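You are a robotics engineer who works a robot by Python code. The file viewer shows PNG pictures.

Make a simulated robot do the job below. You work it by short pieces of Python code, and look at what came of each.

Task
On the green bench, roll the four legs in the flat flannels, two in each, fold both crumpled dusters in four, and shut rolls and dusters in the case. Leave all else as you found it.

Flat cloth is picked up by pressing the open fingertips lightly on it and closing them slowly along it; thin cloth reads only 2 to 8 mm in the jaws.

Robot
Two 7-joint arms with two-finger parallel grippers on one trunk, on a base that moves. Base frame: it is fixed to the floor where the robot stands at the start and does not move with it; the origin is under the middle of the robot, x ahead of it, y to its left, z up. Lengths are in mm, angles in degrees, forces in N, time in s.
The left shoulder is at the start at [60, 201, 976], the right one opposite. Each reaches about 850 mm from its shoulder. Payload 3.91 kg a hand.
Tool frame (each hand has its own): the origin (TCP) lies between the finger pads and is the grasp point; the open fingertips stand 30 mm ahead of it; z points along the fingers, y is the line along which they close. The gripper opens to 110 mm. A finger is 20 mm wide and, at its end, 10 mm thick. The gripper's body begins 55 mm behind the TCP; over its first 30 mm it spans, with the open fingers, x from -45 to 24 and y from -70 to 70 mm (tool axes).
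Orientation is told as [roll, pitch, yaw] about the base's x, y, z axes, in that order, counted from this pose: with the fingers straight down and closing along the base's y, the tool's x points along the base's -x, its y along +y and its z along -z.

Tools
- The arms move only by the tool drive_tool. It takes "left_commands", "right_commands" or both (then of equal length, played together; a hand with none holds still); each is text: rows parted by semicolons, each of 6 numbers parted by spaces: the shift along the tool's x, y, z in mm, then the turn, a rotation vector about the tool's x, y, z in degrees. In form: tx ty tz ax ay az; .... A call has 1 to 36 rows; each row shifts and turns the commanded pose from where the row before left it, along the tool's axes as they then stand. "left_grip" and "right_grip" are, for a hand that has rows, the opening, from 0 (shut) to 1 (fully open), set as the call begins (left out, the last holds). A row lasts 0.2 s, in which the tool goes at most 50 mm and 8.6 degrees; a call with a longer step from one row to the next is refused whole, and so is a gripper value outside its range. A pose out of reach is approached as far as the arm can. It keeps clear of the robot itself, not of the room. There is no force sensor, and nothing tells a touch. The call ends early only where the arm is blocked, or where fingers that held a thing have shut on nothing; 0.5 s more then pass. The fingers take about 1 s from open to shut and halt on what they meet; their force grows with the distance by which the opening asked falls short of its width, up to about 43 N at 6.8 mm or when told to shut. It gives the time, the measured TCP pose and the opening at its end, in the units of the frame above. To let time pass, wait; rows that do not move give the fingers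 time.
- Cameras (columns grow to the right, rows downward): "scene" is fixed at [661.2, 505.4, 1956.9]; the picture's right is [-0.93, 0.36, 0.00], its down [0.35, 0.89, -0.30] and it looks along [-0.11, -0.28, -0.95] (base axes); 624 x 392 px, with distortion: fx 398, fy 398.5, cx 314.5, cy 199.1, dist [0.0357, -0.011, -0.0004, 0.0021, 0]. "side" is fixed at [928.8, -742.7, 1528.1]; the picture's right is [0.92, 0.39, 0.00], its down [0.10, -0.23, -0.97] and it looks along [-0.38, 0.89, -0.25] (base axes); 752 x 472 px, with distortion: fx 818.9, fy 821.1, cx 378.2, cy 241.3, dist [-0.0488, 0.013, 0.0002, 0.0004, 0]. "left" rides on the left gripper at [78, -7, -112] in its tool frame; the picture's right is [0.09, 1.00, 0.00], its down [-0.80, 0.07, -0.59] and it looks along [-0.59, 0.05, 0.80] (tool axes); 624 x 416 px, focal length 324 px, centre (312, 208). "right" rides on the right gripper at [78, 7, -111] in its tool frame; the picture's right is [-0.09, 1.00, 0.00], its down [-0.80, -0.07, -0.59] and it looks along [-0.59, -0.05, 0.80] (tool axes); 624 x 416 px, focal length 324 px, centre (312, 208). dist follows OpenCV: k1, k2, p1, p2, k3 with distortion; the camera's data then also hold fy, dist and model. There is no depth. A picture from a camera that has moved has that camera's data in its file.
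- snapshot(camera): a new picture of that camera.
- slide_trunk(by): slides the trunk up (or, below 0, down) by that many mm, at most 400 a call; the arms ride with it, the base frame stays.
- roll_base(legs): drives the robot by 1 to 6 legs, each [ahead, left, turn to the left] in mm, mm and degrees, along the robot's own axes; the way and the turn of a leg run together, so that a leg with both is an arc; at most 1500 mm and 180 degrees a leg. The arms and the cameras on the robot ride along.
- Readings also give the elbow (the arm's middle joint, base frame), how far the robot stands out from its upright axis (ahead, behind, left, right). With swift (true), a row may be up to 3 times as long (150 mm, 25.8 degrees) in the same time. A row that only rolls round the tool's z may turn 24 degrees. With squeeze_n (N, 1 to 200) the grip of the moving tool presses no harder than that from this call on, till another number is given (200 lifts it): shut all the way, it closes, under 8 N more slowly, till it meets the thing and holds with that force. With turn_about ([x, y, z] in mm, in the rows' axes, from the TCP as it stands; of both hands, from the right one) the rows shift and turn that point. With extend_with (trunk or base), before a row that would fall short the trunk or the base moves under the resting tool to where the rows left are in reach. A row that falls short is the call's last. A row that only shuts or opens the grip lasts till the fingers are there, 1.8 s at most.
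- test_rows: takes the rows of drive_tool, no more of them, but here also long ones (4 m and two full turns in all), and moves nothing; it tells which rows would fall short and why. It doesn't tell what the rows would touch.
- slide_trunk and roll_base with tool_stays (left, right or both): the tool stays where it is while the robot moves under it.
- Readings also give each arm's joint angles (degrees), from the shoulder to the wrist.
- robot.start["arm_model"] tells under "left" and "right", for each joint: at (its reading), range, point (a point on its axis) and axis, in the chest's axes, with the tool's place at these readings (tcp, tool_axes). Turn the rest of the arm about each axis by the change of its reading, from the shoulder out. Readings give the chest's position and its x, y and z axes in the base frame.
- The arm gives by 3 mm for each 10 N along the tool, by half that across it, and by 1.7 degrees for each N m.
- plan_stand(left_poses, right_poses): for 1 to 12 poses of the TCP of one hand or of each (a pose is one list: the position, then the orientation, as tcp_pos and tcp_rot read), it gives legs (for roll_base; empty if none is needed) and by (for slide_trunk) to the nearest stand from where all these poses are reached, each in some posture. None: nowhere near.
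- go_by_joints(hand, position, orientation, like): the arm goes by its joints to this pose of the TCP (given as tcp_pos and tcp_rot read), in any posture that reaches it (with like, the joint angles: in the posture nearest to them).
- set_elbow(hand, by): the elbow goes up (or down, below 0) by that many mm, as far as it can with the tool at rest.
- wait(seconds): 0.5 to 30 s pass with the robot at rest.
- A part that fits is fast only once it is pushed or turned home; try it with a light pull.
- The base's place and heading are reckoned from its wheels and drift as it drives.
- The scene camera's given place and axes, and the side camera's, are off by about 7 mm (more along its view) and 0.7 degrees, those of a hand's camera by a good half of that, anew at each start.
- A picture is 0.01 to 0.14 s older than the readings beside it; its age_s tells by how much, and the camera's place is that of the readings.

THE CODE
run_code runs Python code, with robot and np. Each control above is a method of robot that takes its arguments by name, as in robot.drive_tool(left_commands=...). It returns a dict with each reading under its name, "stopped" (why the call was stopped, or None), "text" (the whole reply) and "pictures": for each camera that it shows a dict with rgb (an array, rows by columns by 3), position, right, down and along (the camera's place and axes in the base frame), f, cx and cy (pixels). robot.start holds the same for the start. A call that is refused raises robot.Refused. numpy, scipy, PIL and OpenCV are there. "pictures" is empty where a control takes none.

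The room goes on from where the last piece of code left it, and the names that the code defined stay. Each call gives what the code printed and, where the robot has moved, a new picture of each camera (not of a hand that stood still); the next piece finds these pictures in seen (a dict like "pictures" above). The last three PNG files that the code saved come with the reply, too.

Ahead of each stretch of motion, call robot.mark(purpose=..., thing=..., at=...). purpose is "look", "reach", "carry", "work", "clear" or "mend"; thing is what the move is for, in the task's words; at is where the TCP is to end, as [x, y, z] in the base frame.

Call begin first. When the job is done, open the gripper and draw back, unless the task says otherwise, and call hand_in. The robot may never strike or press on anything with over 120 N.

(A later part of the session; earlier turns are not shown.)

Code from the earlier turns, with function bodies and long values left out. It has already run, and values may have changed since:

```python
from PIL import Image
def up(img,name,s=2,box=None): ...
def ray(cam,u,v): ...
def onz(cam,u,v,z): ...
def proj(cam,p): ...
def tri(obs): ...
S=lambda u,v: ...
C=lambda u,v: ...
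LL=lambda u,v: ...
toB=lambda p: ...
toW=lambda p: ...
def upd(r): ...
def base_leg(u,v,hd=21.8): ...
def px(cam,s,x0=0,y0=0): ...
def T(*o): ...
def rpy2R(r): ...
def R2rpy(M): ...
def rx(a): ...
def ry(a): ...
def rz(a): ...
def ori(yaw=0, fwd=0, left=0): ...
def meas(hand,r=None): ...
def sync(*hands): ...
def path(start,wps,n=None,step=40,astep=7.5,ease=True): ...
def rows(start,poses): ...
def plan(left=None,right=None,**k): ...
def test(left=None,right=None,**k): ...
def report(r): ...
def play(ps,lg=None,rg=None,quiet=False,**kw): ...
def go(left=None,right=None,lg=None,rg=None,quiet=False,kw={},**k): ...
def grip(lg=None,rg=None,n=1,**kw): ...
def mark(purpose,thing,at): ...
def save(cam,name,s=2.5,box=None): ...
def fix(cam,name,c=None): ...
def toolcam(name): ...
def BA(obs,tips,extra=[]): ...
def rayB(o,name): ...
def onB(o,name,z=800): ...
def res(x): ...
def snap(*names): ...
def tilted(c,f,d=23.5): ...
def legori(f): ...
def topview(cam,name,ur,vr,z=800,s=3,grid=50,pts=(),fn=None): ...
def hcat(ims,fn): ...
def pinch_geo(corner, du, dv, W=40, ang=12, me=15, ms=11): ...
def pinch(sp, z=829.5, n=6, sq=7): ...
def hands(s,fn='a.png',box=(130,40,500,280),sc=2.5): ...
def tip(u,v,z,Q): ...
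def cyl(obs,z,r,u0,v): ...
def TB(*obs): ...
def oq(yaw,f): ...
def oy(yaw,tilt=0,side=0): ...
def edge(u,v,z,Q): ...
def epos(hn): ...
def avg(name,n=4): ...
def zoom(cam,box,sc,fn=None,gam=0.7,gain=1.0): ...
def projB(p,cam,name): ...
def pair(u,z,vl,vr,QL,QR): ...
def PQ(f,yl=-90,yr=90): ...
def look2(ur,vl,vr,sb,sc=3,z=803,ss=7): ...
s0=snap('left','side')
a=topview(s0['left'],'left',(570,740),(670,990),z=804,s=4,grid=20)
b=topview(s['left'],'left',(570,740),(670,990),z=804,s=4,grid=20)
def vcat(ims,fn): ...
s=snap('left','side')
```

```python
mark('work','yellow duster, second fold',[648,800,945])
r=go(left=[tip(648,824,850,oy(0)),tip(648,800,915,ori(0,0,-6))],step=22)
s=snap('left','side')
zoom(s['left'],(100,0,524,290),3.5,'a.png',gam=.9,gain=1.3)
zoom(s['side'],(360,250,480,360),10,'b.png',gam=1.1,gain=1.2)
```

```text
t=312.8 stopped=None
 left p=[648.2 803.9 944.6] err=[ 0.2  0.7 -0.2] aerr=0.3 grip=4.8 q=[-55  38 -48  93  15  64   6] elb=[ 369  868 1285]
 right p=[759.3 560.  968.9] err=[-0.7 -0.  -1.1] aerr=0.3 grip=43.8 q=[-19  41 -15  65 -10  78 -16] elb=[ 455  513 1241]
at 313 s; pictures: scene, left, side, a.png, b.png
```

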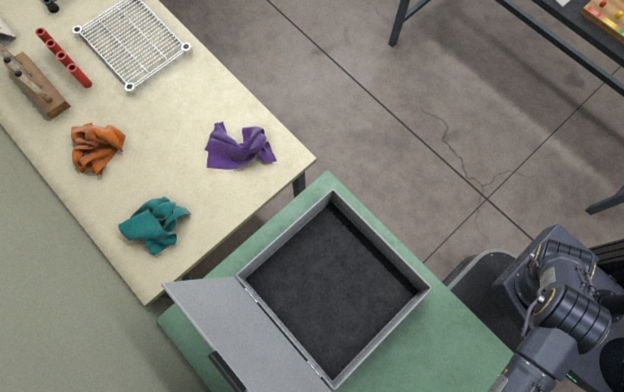

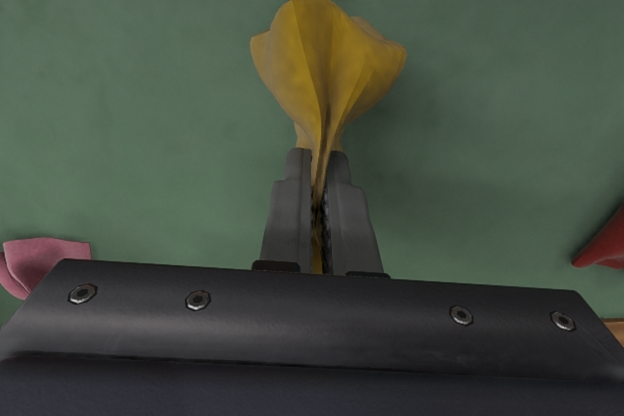

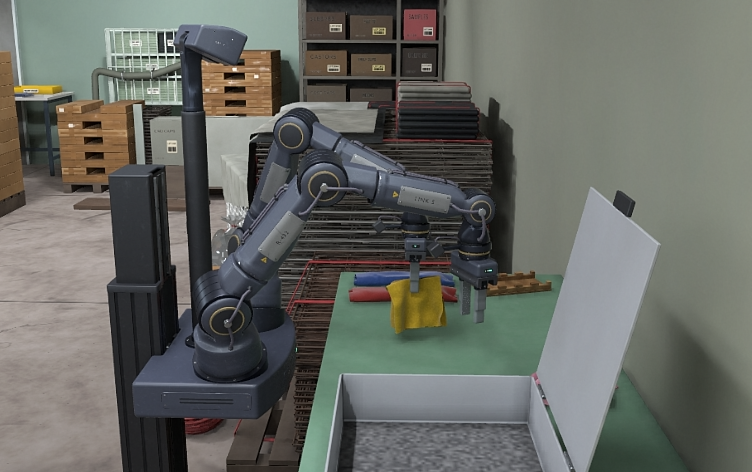

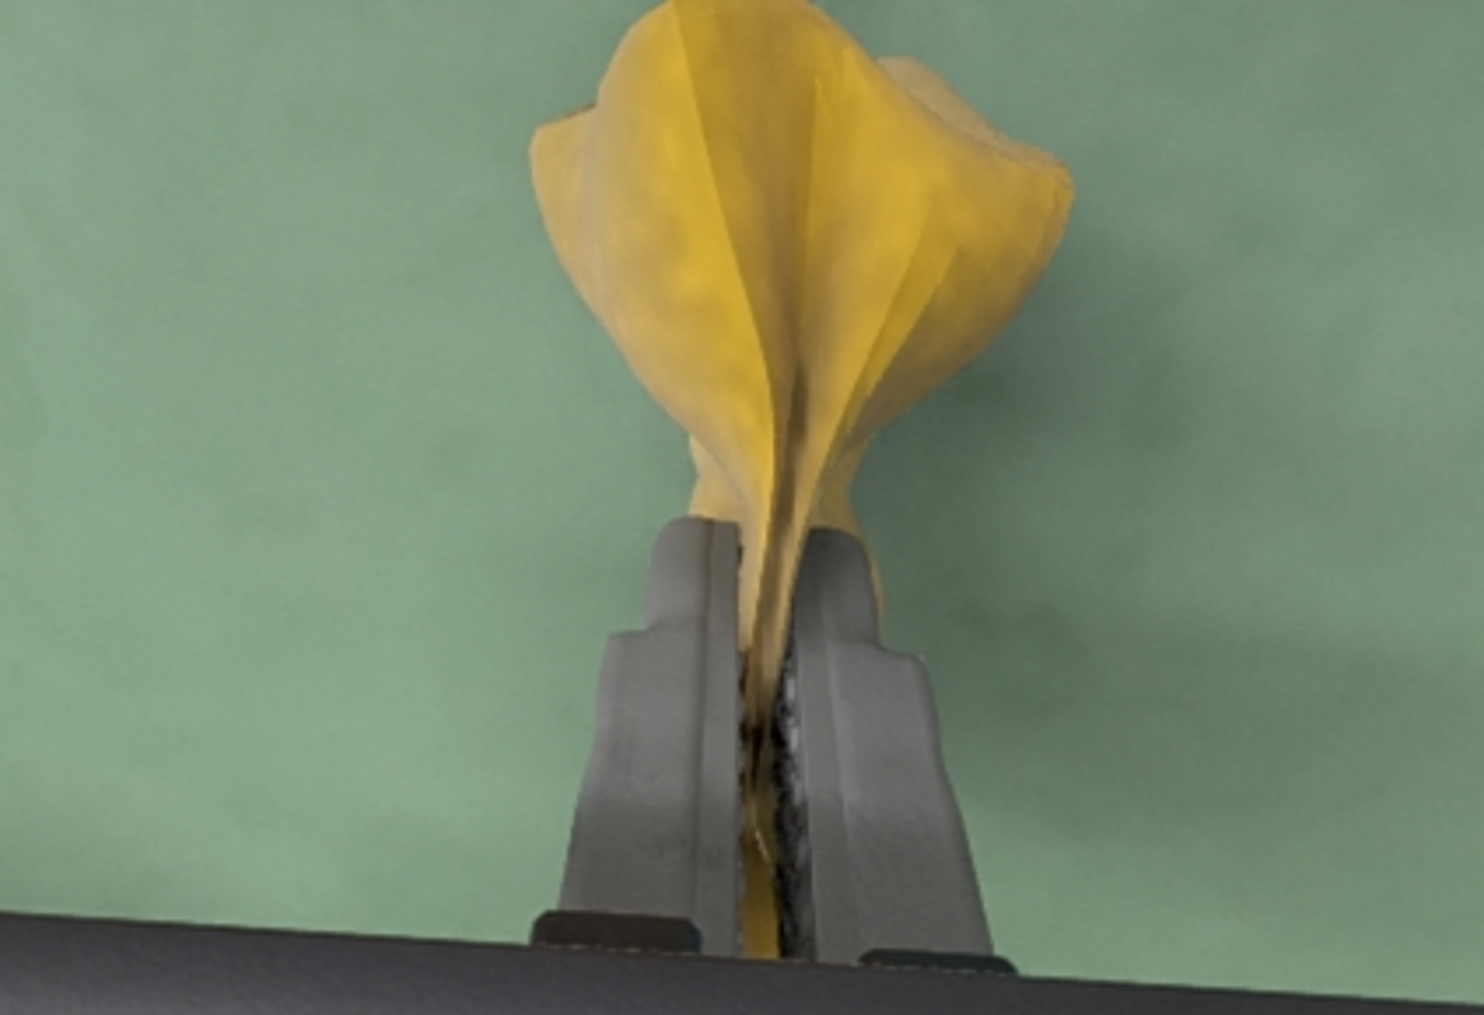

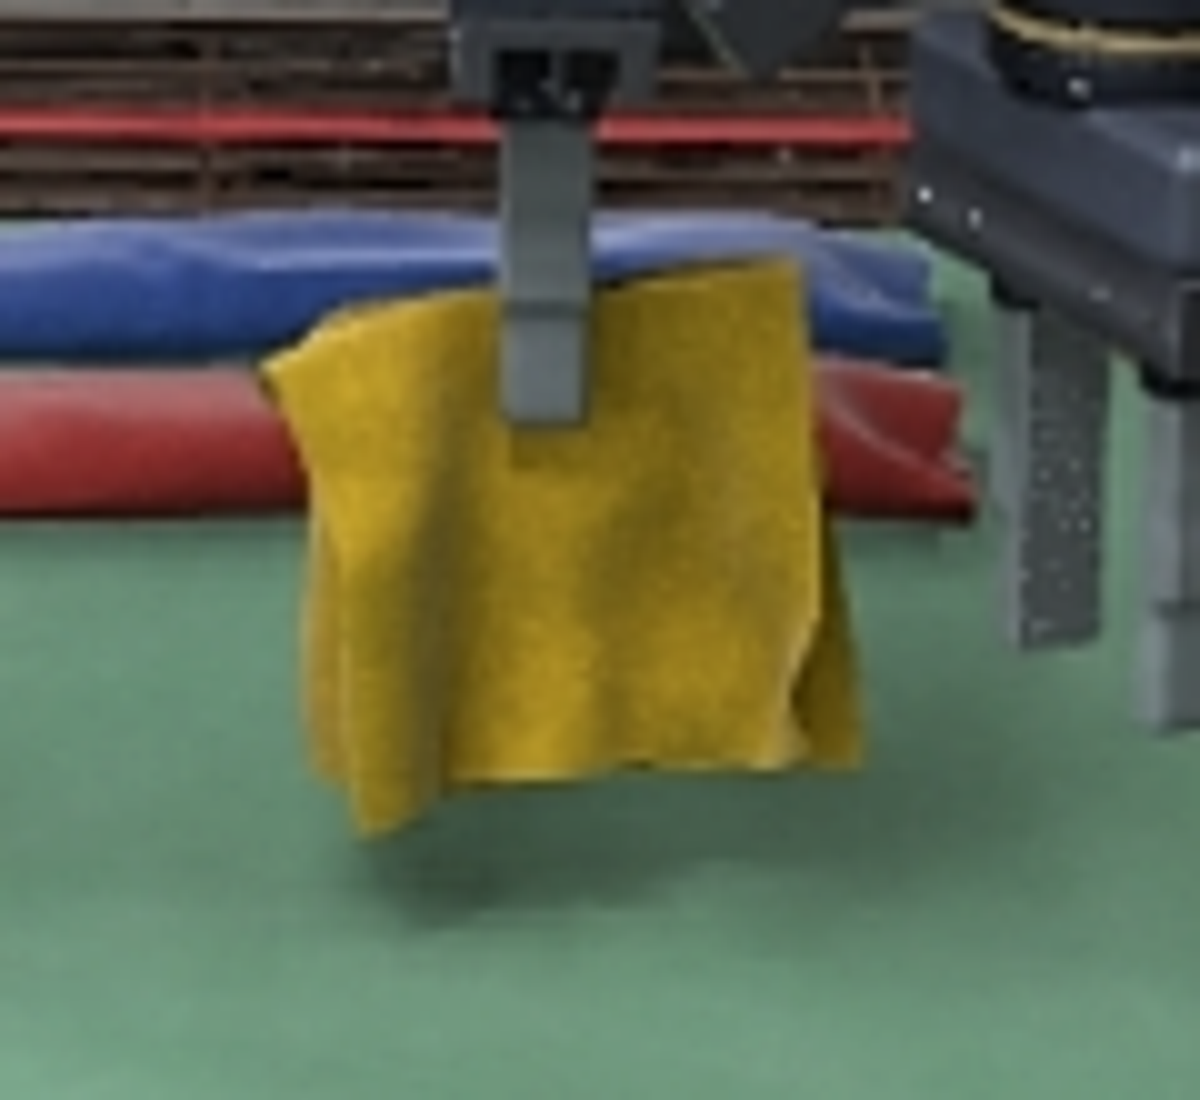

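```python
mark('work','yellow duster, second fold',[685,945,842])
P=[(656,826,900,10),(669,866,877,18),(681,904,843,28),(686,928,817,36)]
L=[tip(u,v,z,ori(0,0,-f)) for u,v,z,f in P]
t=test(L,None,step=16);print(t)
if 'every row' in t:
    r=go(left=L,step=16)
    s=snap('left','side','right')
    topview(s['left'],'left',(580,800),(760,1020),z=806,s=4,grid=20,fn='a.png')
    zoom(s['side'],(380,280,480,360),12,'b.png',gam=1.1,gain=1.2)
```

```text
every row is in reach
t=316.4 stopped=None
 left p=[686.  946.2 841.2] err=[ 0.   0.6 -0.1] aerr=0.3 grip=4.5 q=[ -7  41 -32  92  40  64 -41] elb=[ 470  997 1226]
 right p=[759.2 560.6 969. ] err=[-0.8  0.6 -1. ] aerr=0.3 grip=43.8 q=[-19  41 -15  65 -10  78 -16] elb=[ 455  512 1241]
at 317 s; pictures: scene, left, side, a.png, b.png
```

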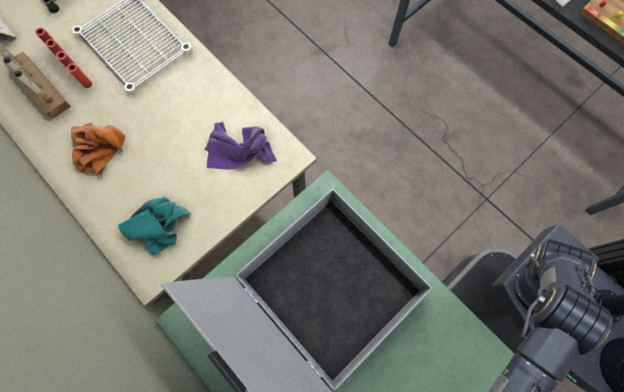

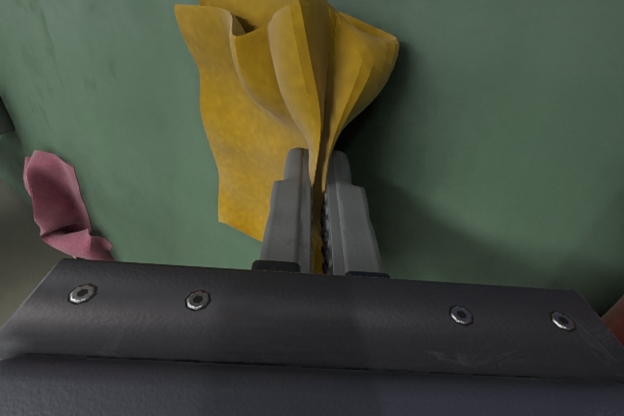

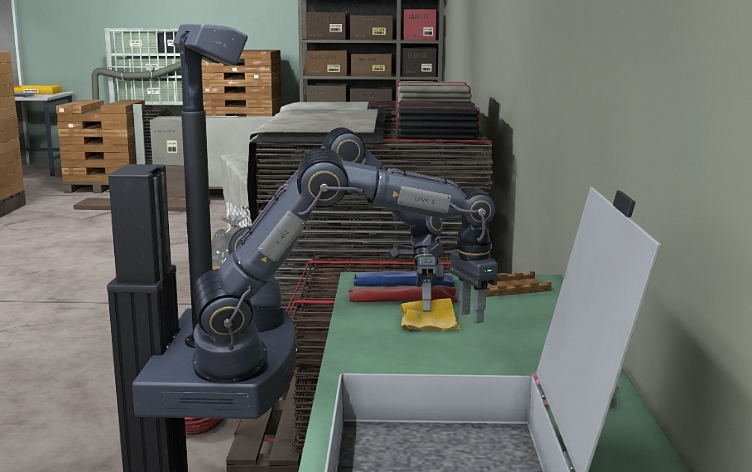

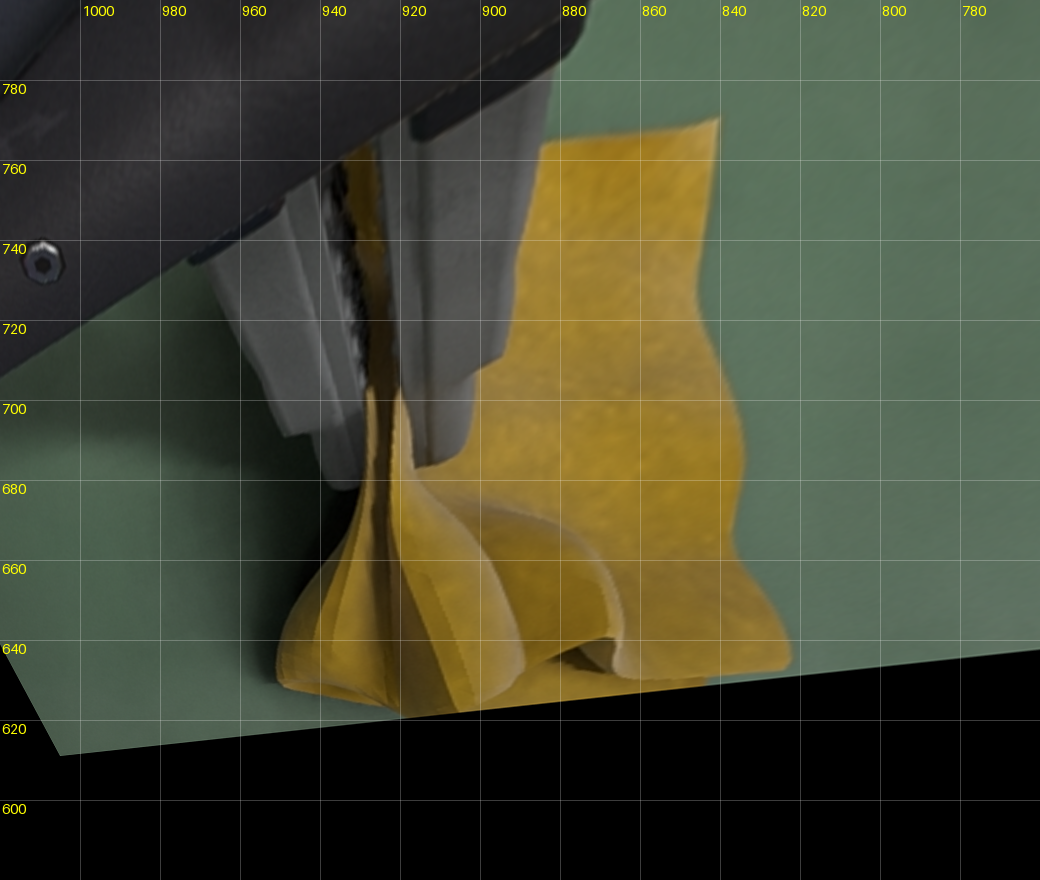

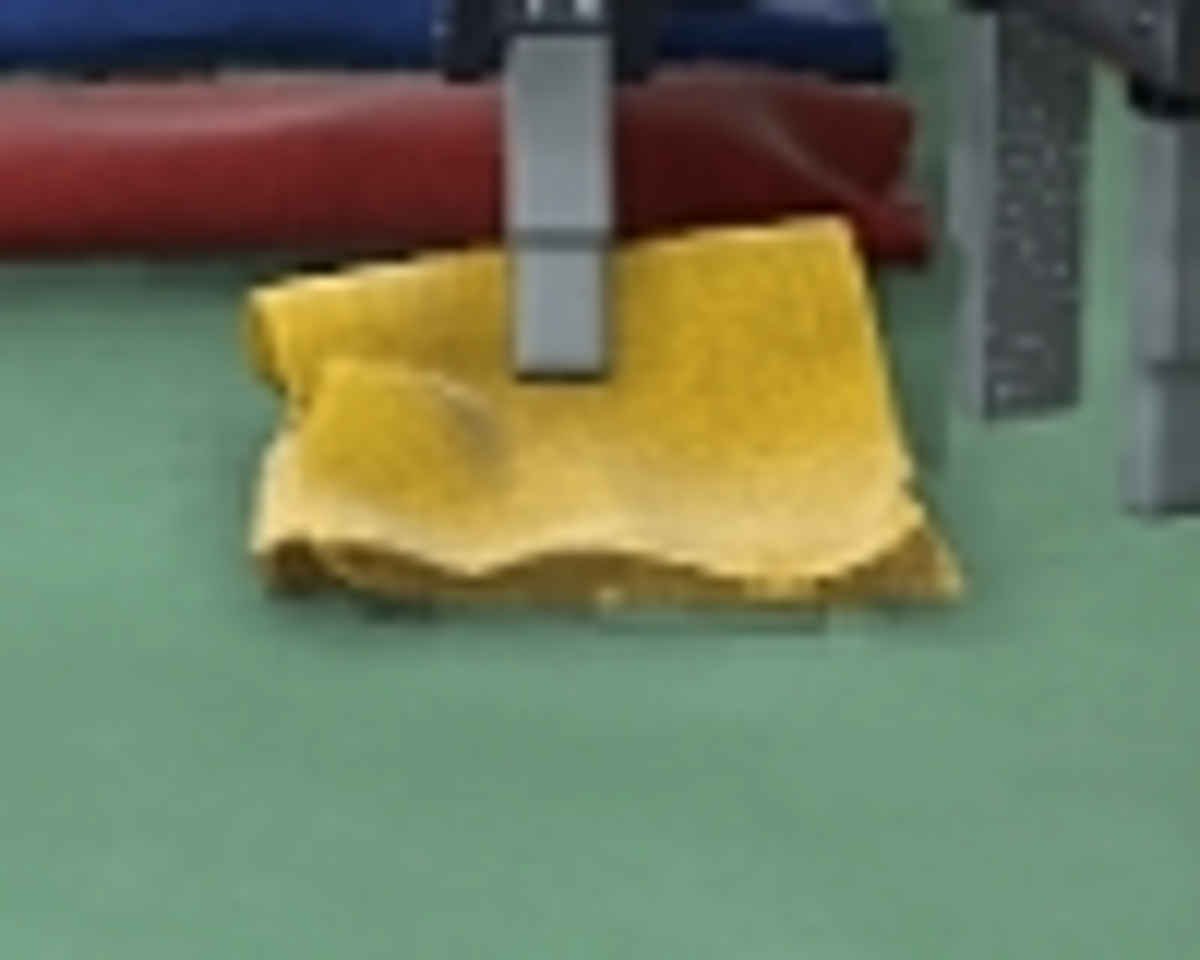

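```python
mark('clear','yellow duster',[700,880,960])
r=grip(22,None,n=1,squeeze_n=200,quiet=True)
L=[tip(686,960,856,ori(0,0,-34)),tip(692,950,905,ori(0,0,-18)),tip(712,880,925,oy(0))]
r=go(left=L,step=22)
s=snap('left','side','right')
topview(s['left'],'left',(590,800),(780,1020),z=808,s=4,grid=20,fn='a.png')
zoom(s['side'],(380,280,480,360),12,'b.png',gam=1.1,gain=1.2)
```

```text
t=320.5 stopped=None
 left p=[712.7 879.3 954.7] err=[ 0.7 -0.7 -0.3] aerr=0.2 grip=21.8 q=[-43  42 -49  80  11  70  -1] elb=[ 415  876 1264]
 right p=[759.4 560.3 968.8] err=[-0.6  0.3 -1.2] aerr=0.3 grip=43.8 q=[-19  41 -15  65 -10  78 -16] elb=[ 455  512 1241]
at 320 s; pictures: scene, left, side, a.png, b.png
```

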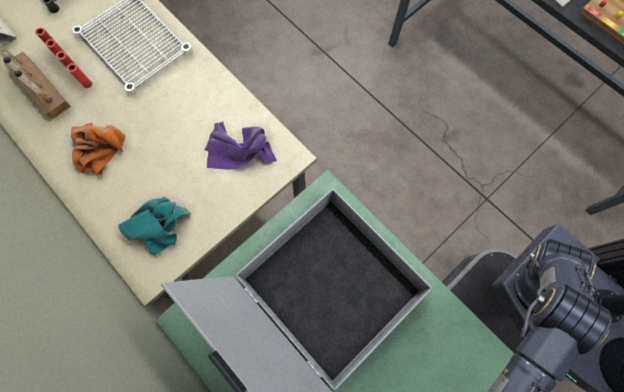

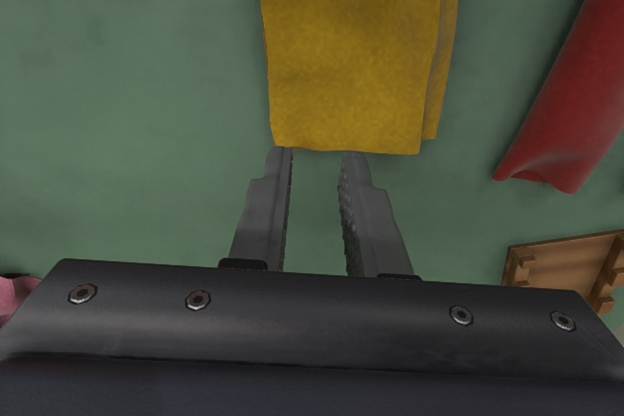

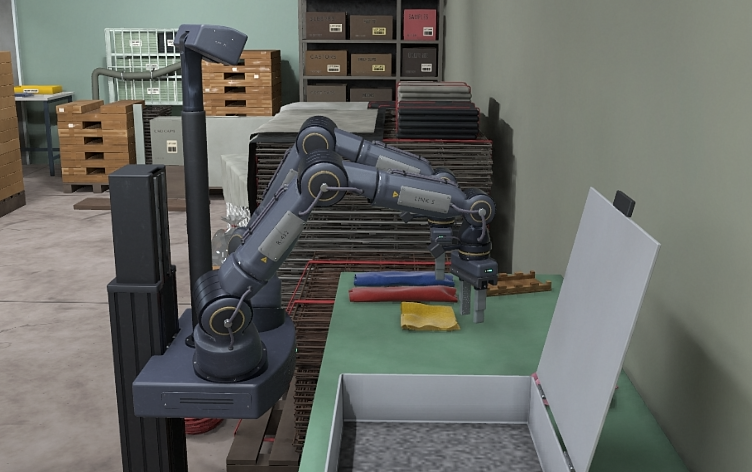

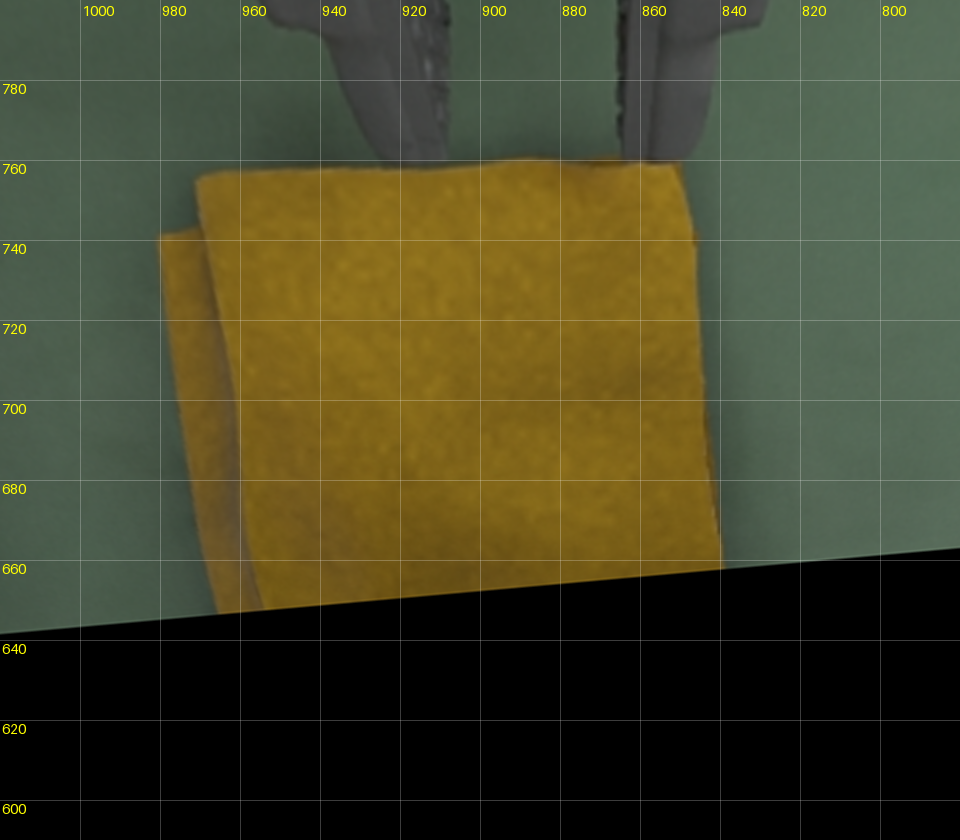

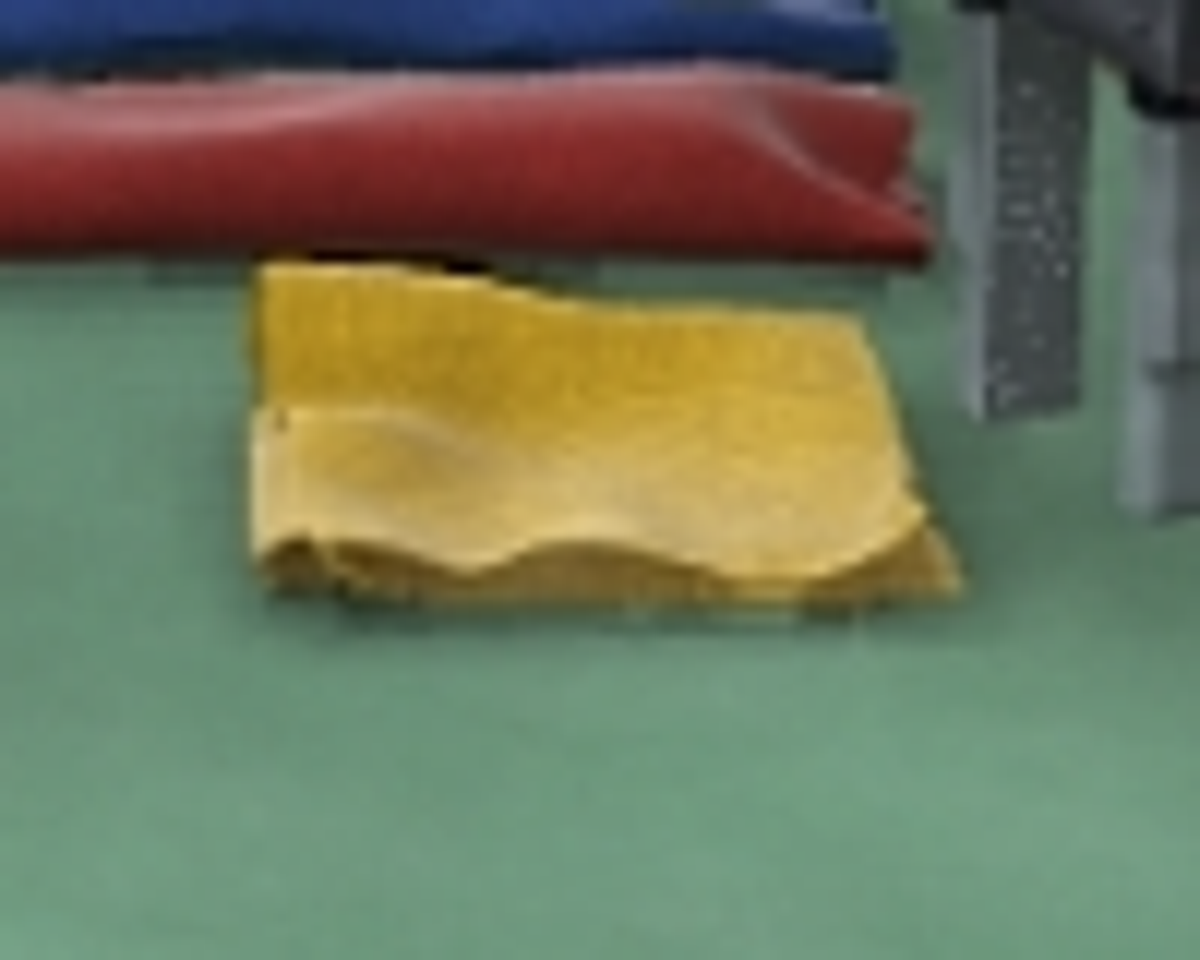

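```python
mark('reach','pink duster',[800,600,930])
leg=base_leg(192,575);print(leg)
r=upd(robot.roll_base(legs=[leg]));sync();report(r)
x,y,th=r['robot x, y, heading'];print(toB([x,y,0]),th)
s=snap('left','side','right')
hcat([zoom(s[k],(0,0,624,300),1.55,gam=.9,gain=1.2) for k in ('right','left')],'a.png')
```

```text
[0.941395461289741, -160.31912211563508, 0.6000000000000014]
t=322.2 stopped=None
 left p=[710.3 727.1 955.2] err=[0. 0. 0.] aerr=0.0 grip=21.8 q=[-43  42 -49  80  11  70  -1] elb=[ 413  721 1265]
 right p=[760.6 408.2 969.4] err=[0. 0. 0.] aerr=0.0 grip=43.8 q=[-19  41 -15  65 -10  78 -16] elb=[ 457  358 1241]
[185.3 582.8   0. ] 21.9
at 322 s; pictures: scene, right, left, side, a.png
```

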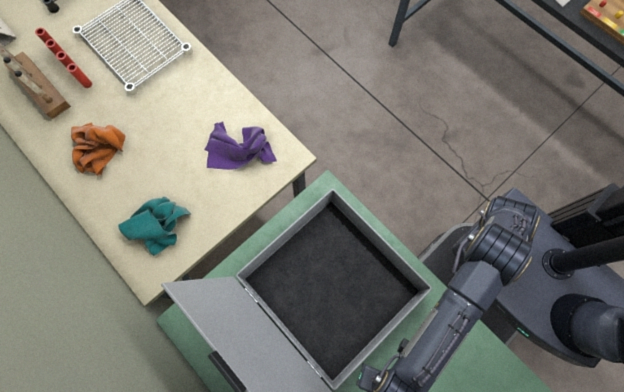

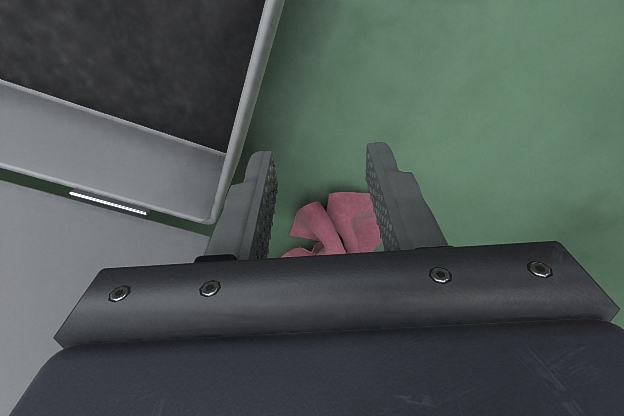

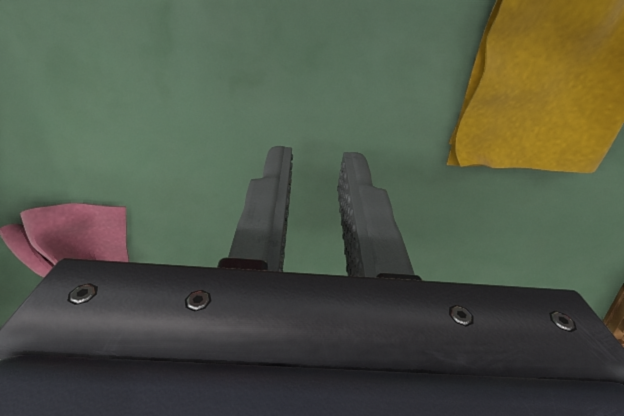

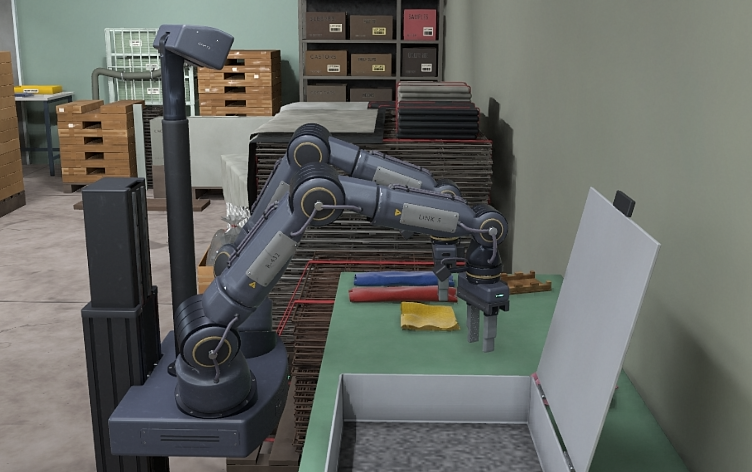

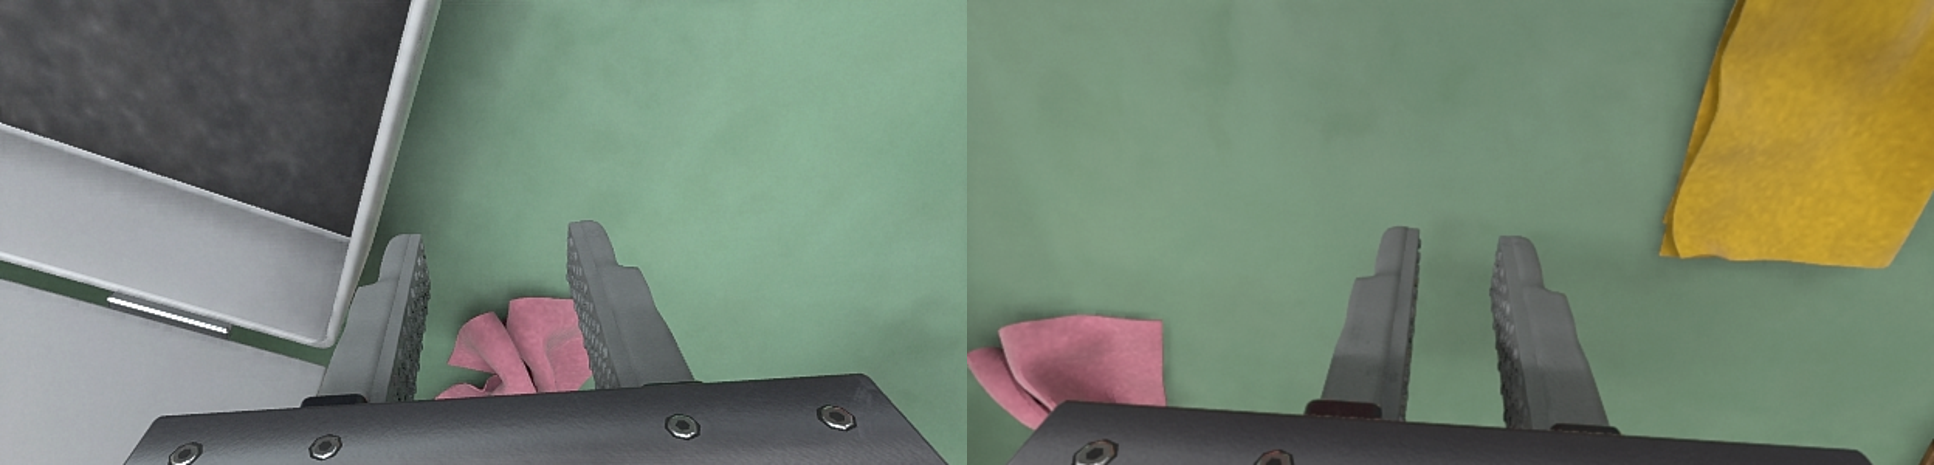

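```python
mark('reach','pink duster, nearest corner',[850,570,900])
L=[tip(850,575,890,oy(-45,20))]
t=test(L,None,step=35);print(t)
if 'every row' in t:
    r=go(left=L,step=35,lg=44)
    cl=avg('left');cr=avg('right')
    topview(cl,'left',(800,1100),(380,640),z=803,s=4,grid=20,fn='a.png')
    zoom(cl,(130,0,500,290),4.5,'b.png',gam=.9,gain=1.3)
```

```text
every row is in reach
t=324.3 stopped=None
 left p=[843.  582.8 917.9] err=[ 0.3  0.6 -0.3] aerr=0.3 grip=43.5 q=[-30  58 -26  54  15  58 -36] elb=[ 496  705 1192]
 right p=[760.6 408.7 969.5] err=[-0.   0.4  0.1] aerr=0.1 grip=43.8 q=[-19  41 -15  65 -10  78 -16] elb=[ 457  358 1241]
at 324 s; pictures: scene, left, side, a.png, b.png
```

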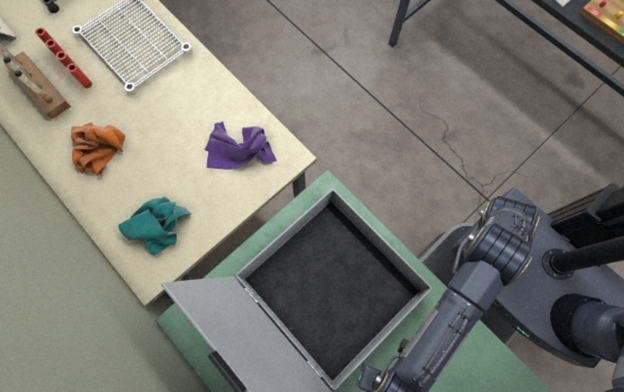

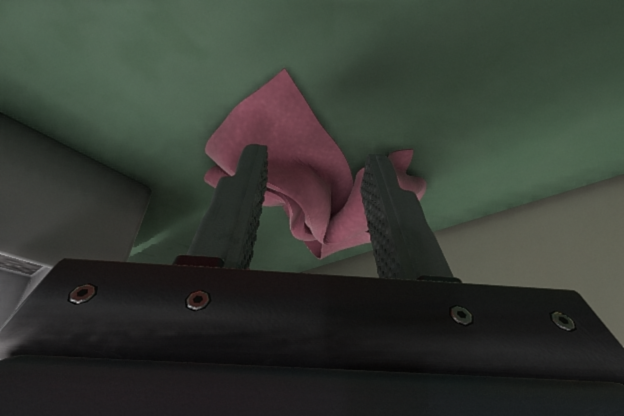

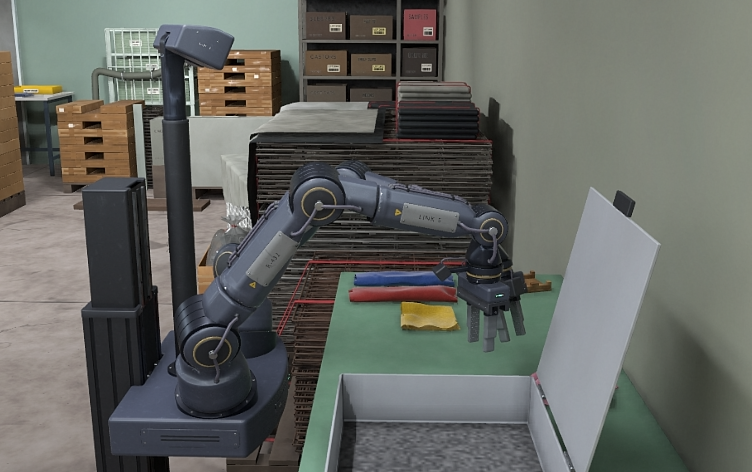

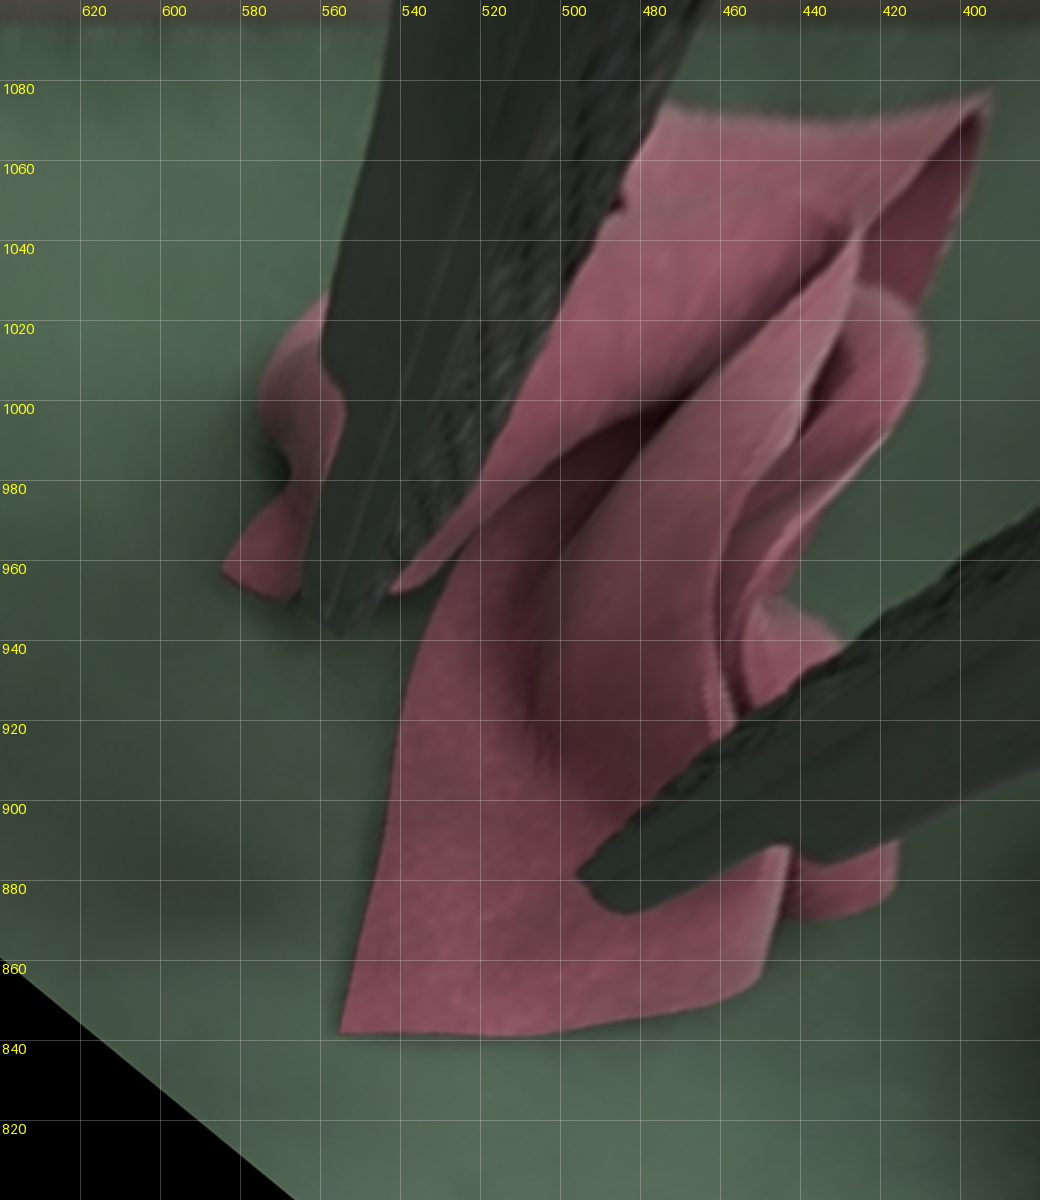

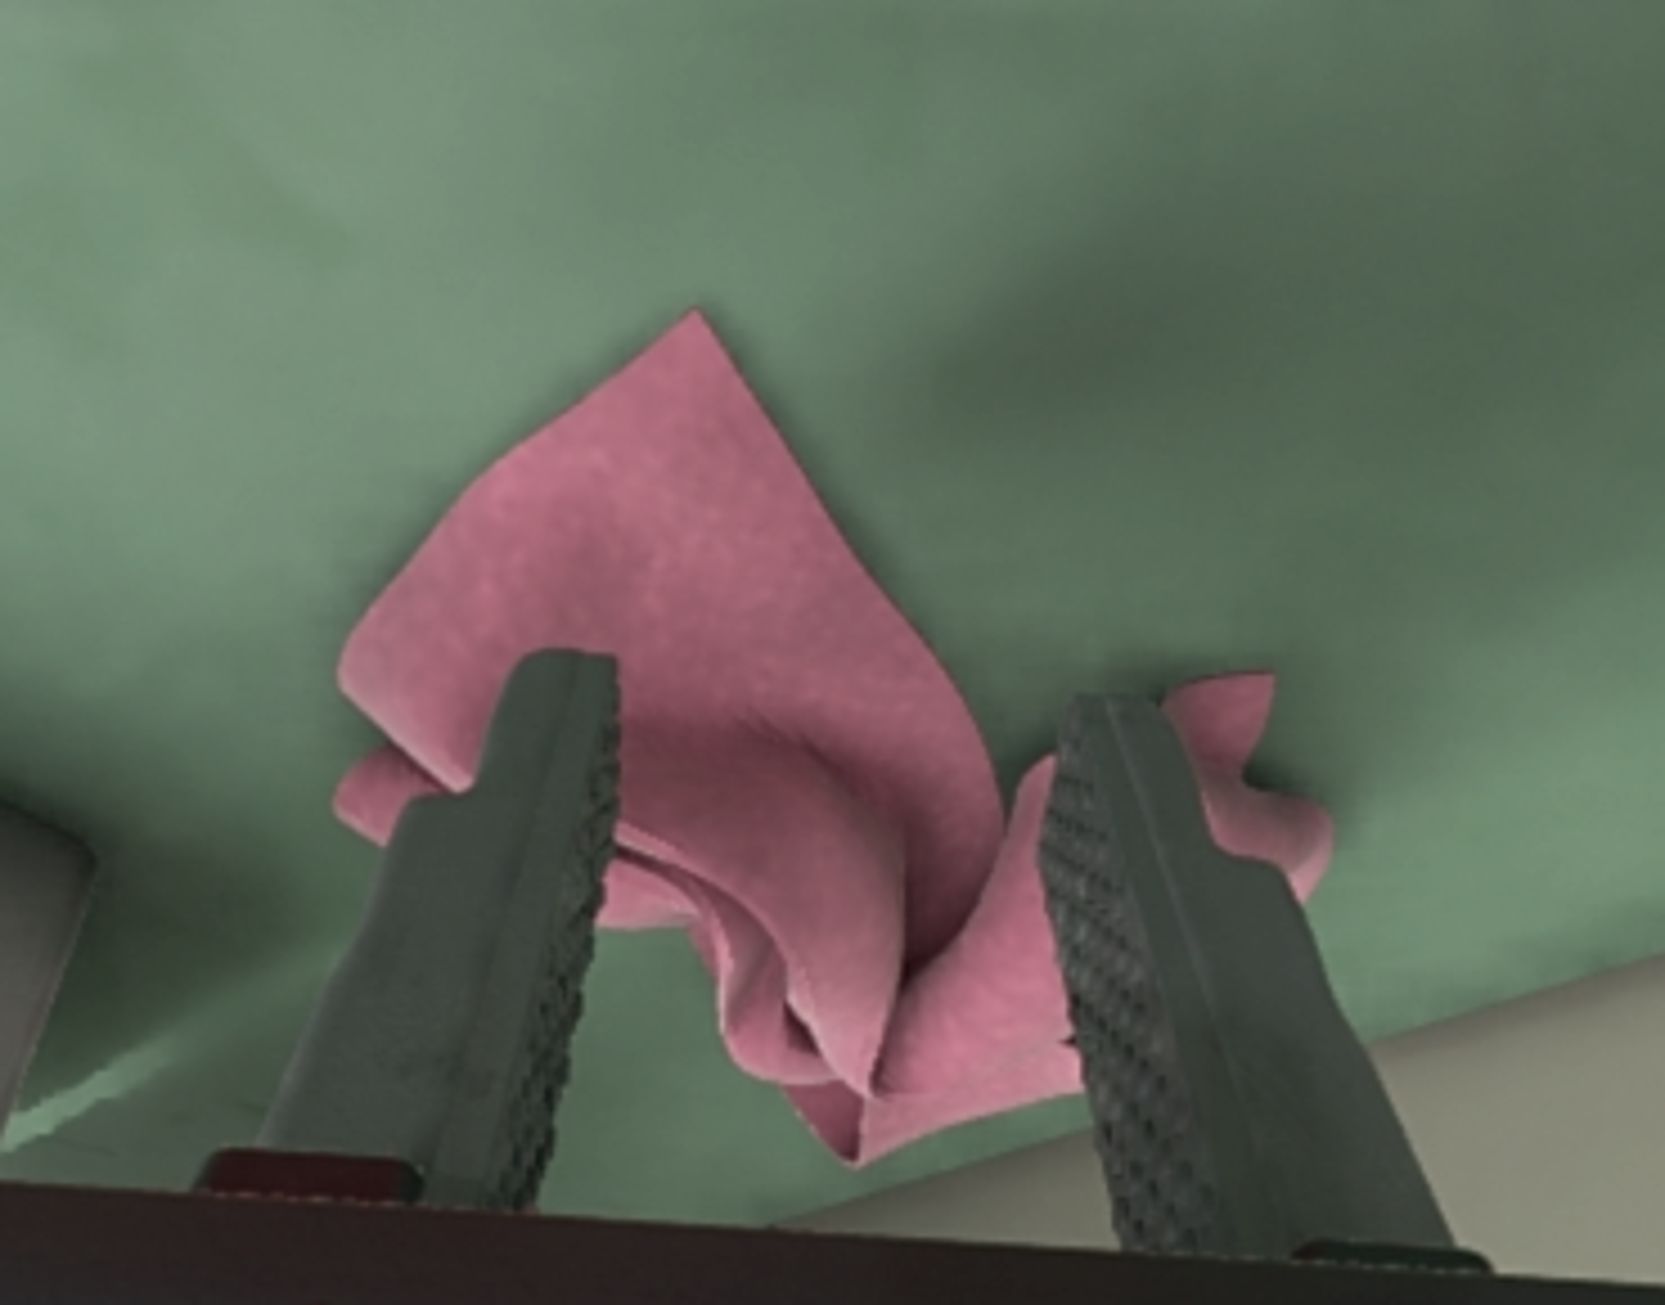

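```python
def outer(u,v,z,yaw,lean,op):
    # pose with the near finger's outer lower edge at (u,v,z); jaws close along the heading yaw+90 (left hand, yaw about -90)
    a=yaw+90
    Q=rz(a)@ori(-90,lean)
    y=Q[:,1] if Q[0,1]>0 else -Q[:,1]
    return (np.array([u,v,z])+(op/2+10)*y-30*Q[:,2],Q)
mark('reach','pink duster, nearest corner',[806,575,830])
L1=[outer(843.5,547,830,-100,10,38),outer(843.5,545.5,800.3,-101,9,38)]
L2=[outer(812,563,800.3,-101,5,38),outer(778,582,800.3,-101,0,38)]
t=test(L1+L2,None,step=20);print(t)
if 'every row' in t:
    r=go(left=L1,step=22,lg=38)
    s0=snap('left')
    r=go(left=L2,step=12)
    s=snap('left','right')
    hcat([zoom(x['left'],(130,40,500,290),2.6,gam=.9,gain=1.4) for x in (s0,s)],'a.png')
    topview(s['left'],'left',(740,960),(440,660),z=803,s=4,grid=20,fn='b.png')
```

```text
every row is in reach
t=326.9 stopped=None
 left p=[867.6 541.  836.1] err=[0.5 0.1 1.6] aerr=0.2 grip=37.4 q=[-27  80 -21  26   0  73 -79] elb=[ 545  660 1082]
 right p=[760.4 408.4 969.6] err=[-0.1  0.2  0.2] aerr=0.1 grip=43.8 q=[-19  41 -15  65 -10  78 -16] elb=[ 457  358 1241]
t=328.8 stopped=None
 left p=[806.8 576.2 832.1] err=[ 0.3 -0.3  1.8] aerr=0.2 grip=37.4 q=[-30  70 -23  47   3  71 -82] elb=[ 524  674 1138]
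 right p=[760.7 408.4 969.4] err=[0.1 0.2 0. ] aerr=0.1 grip=43.8 q=[-19  41 -15  65 -10  78 -16] elb=[ 457  358 1241]
at 329 s; pictures: scene, left, side, a.png, b.png
```

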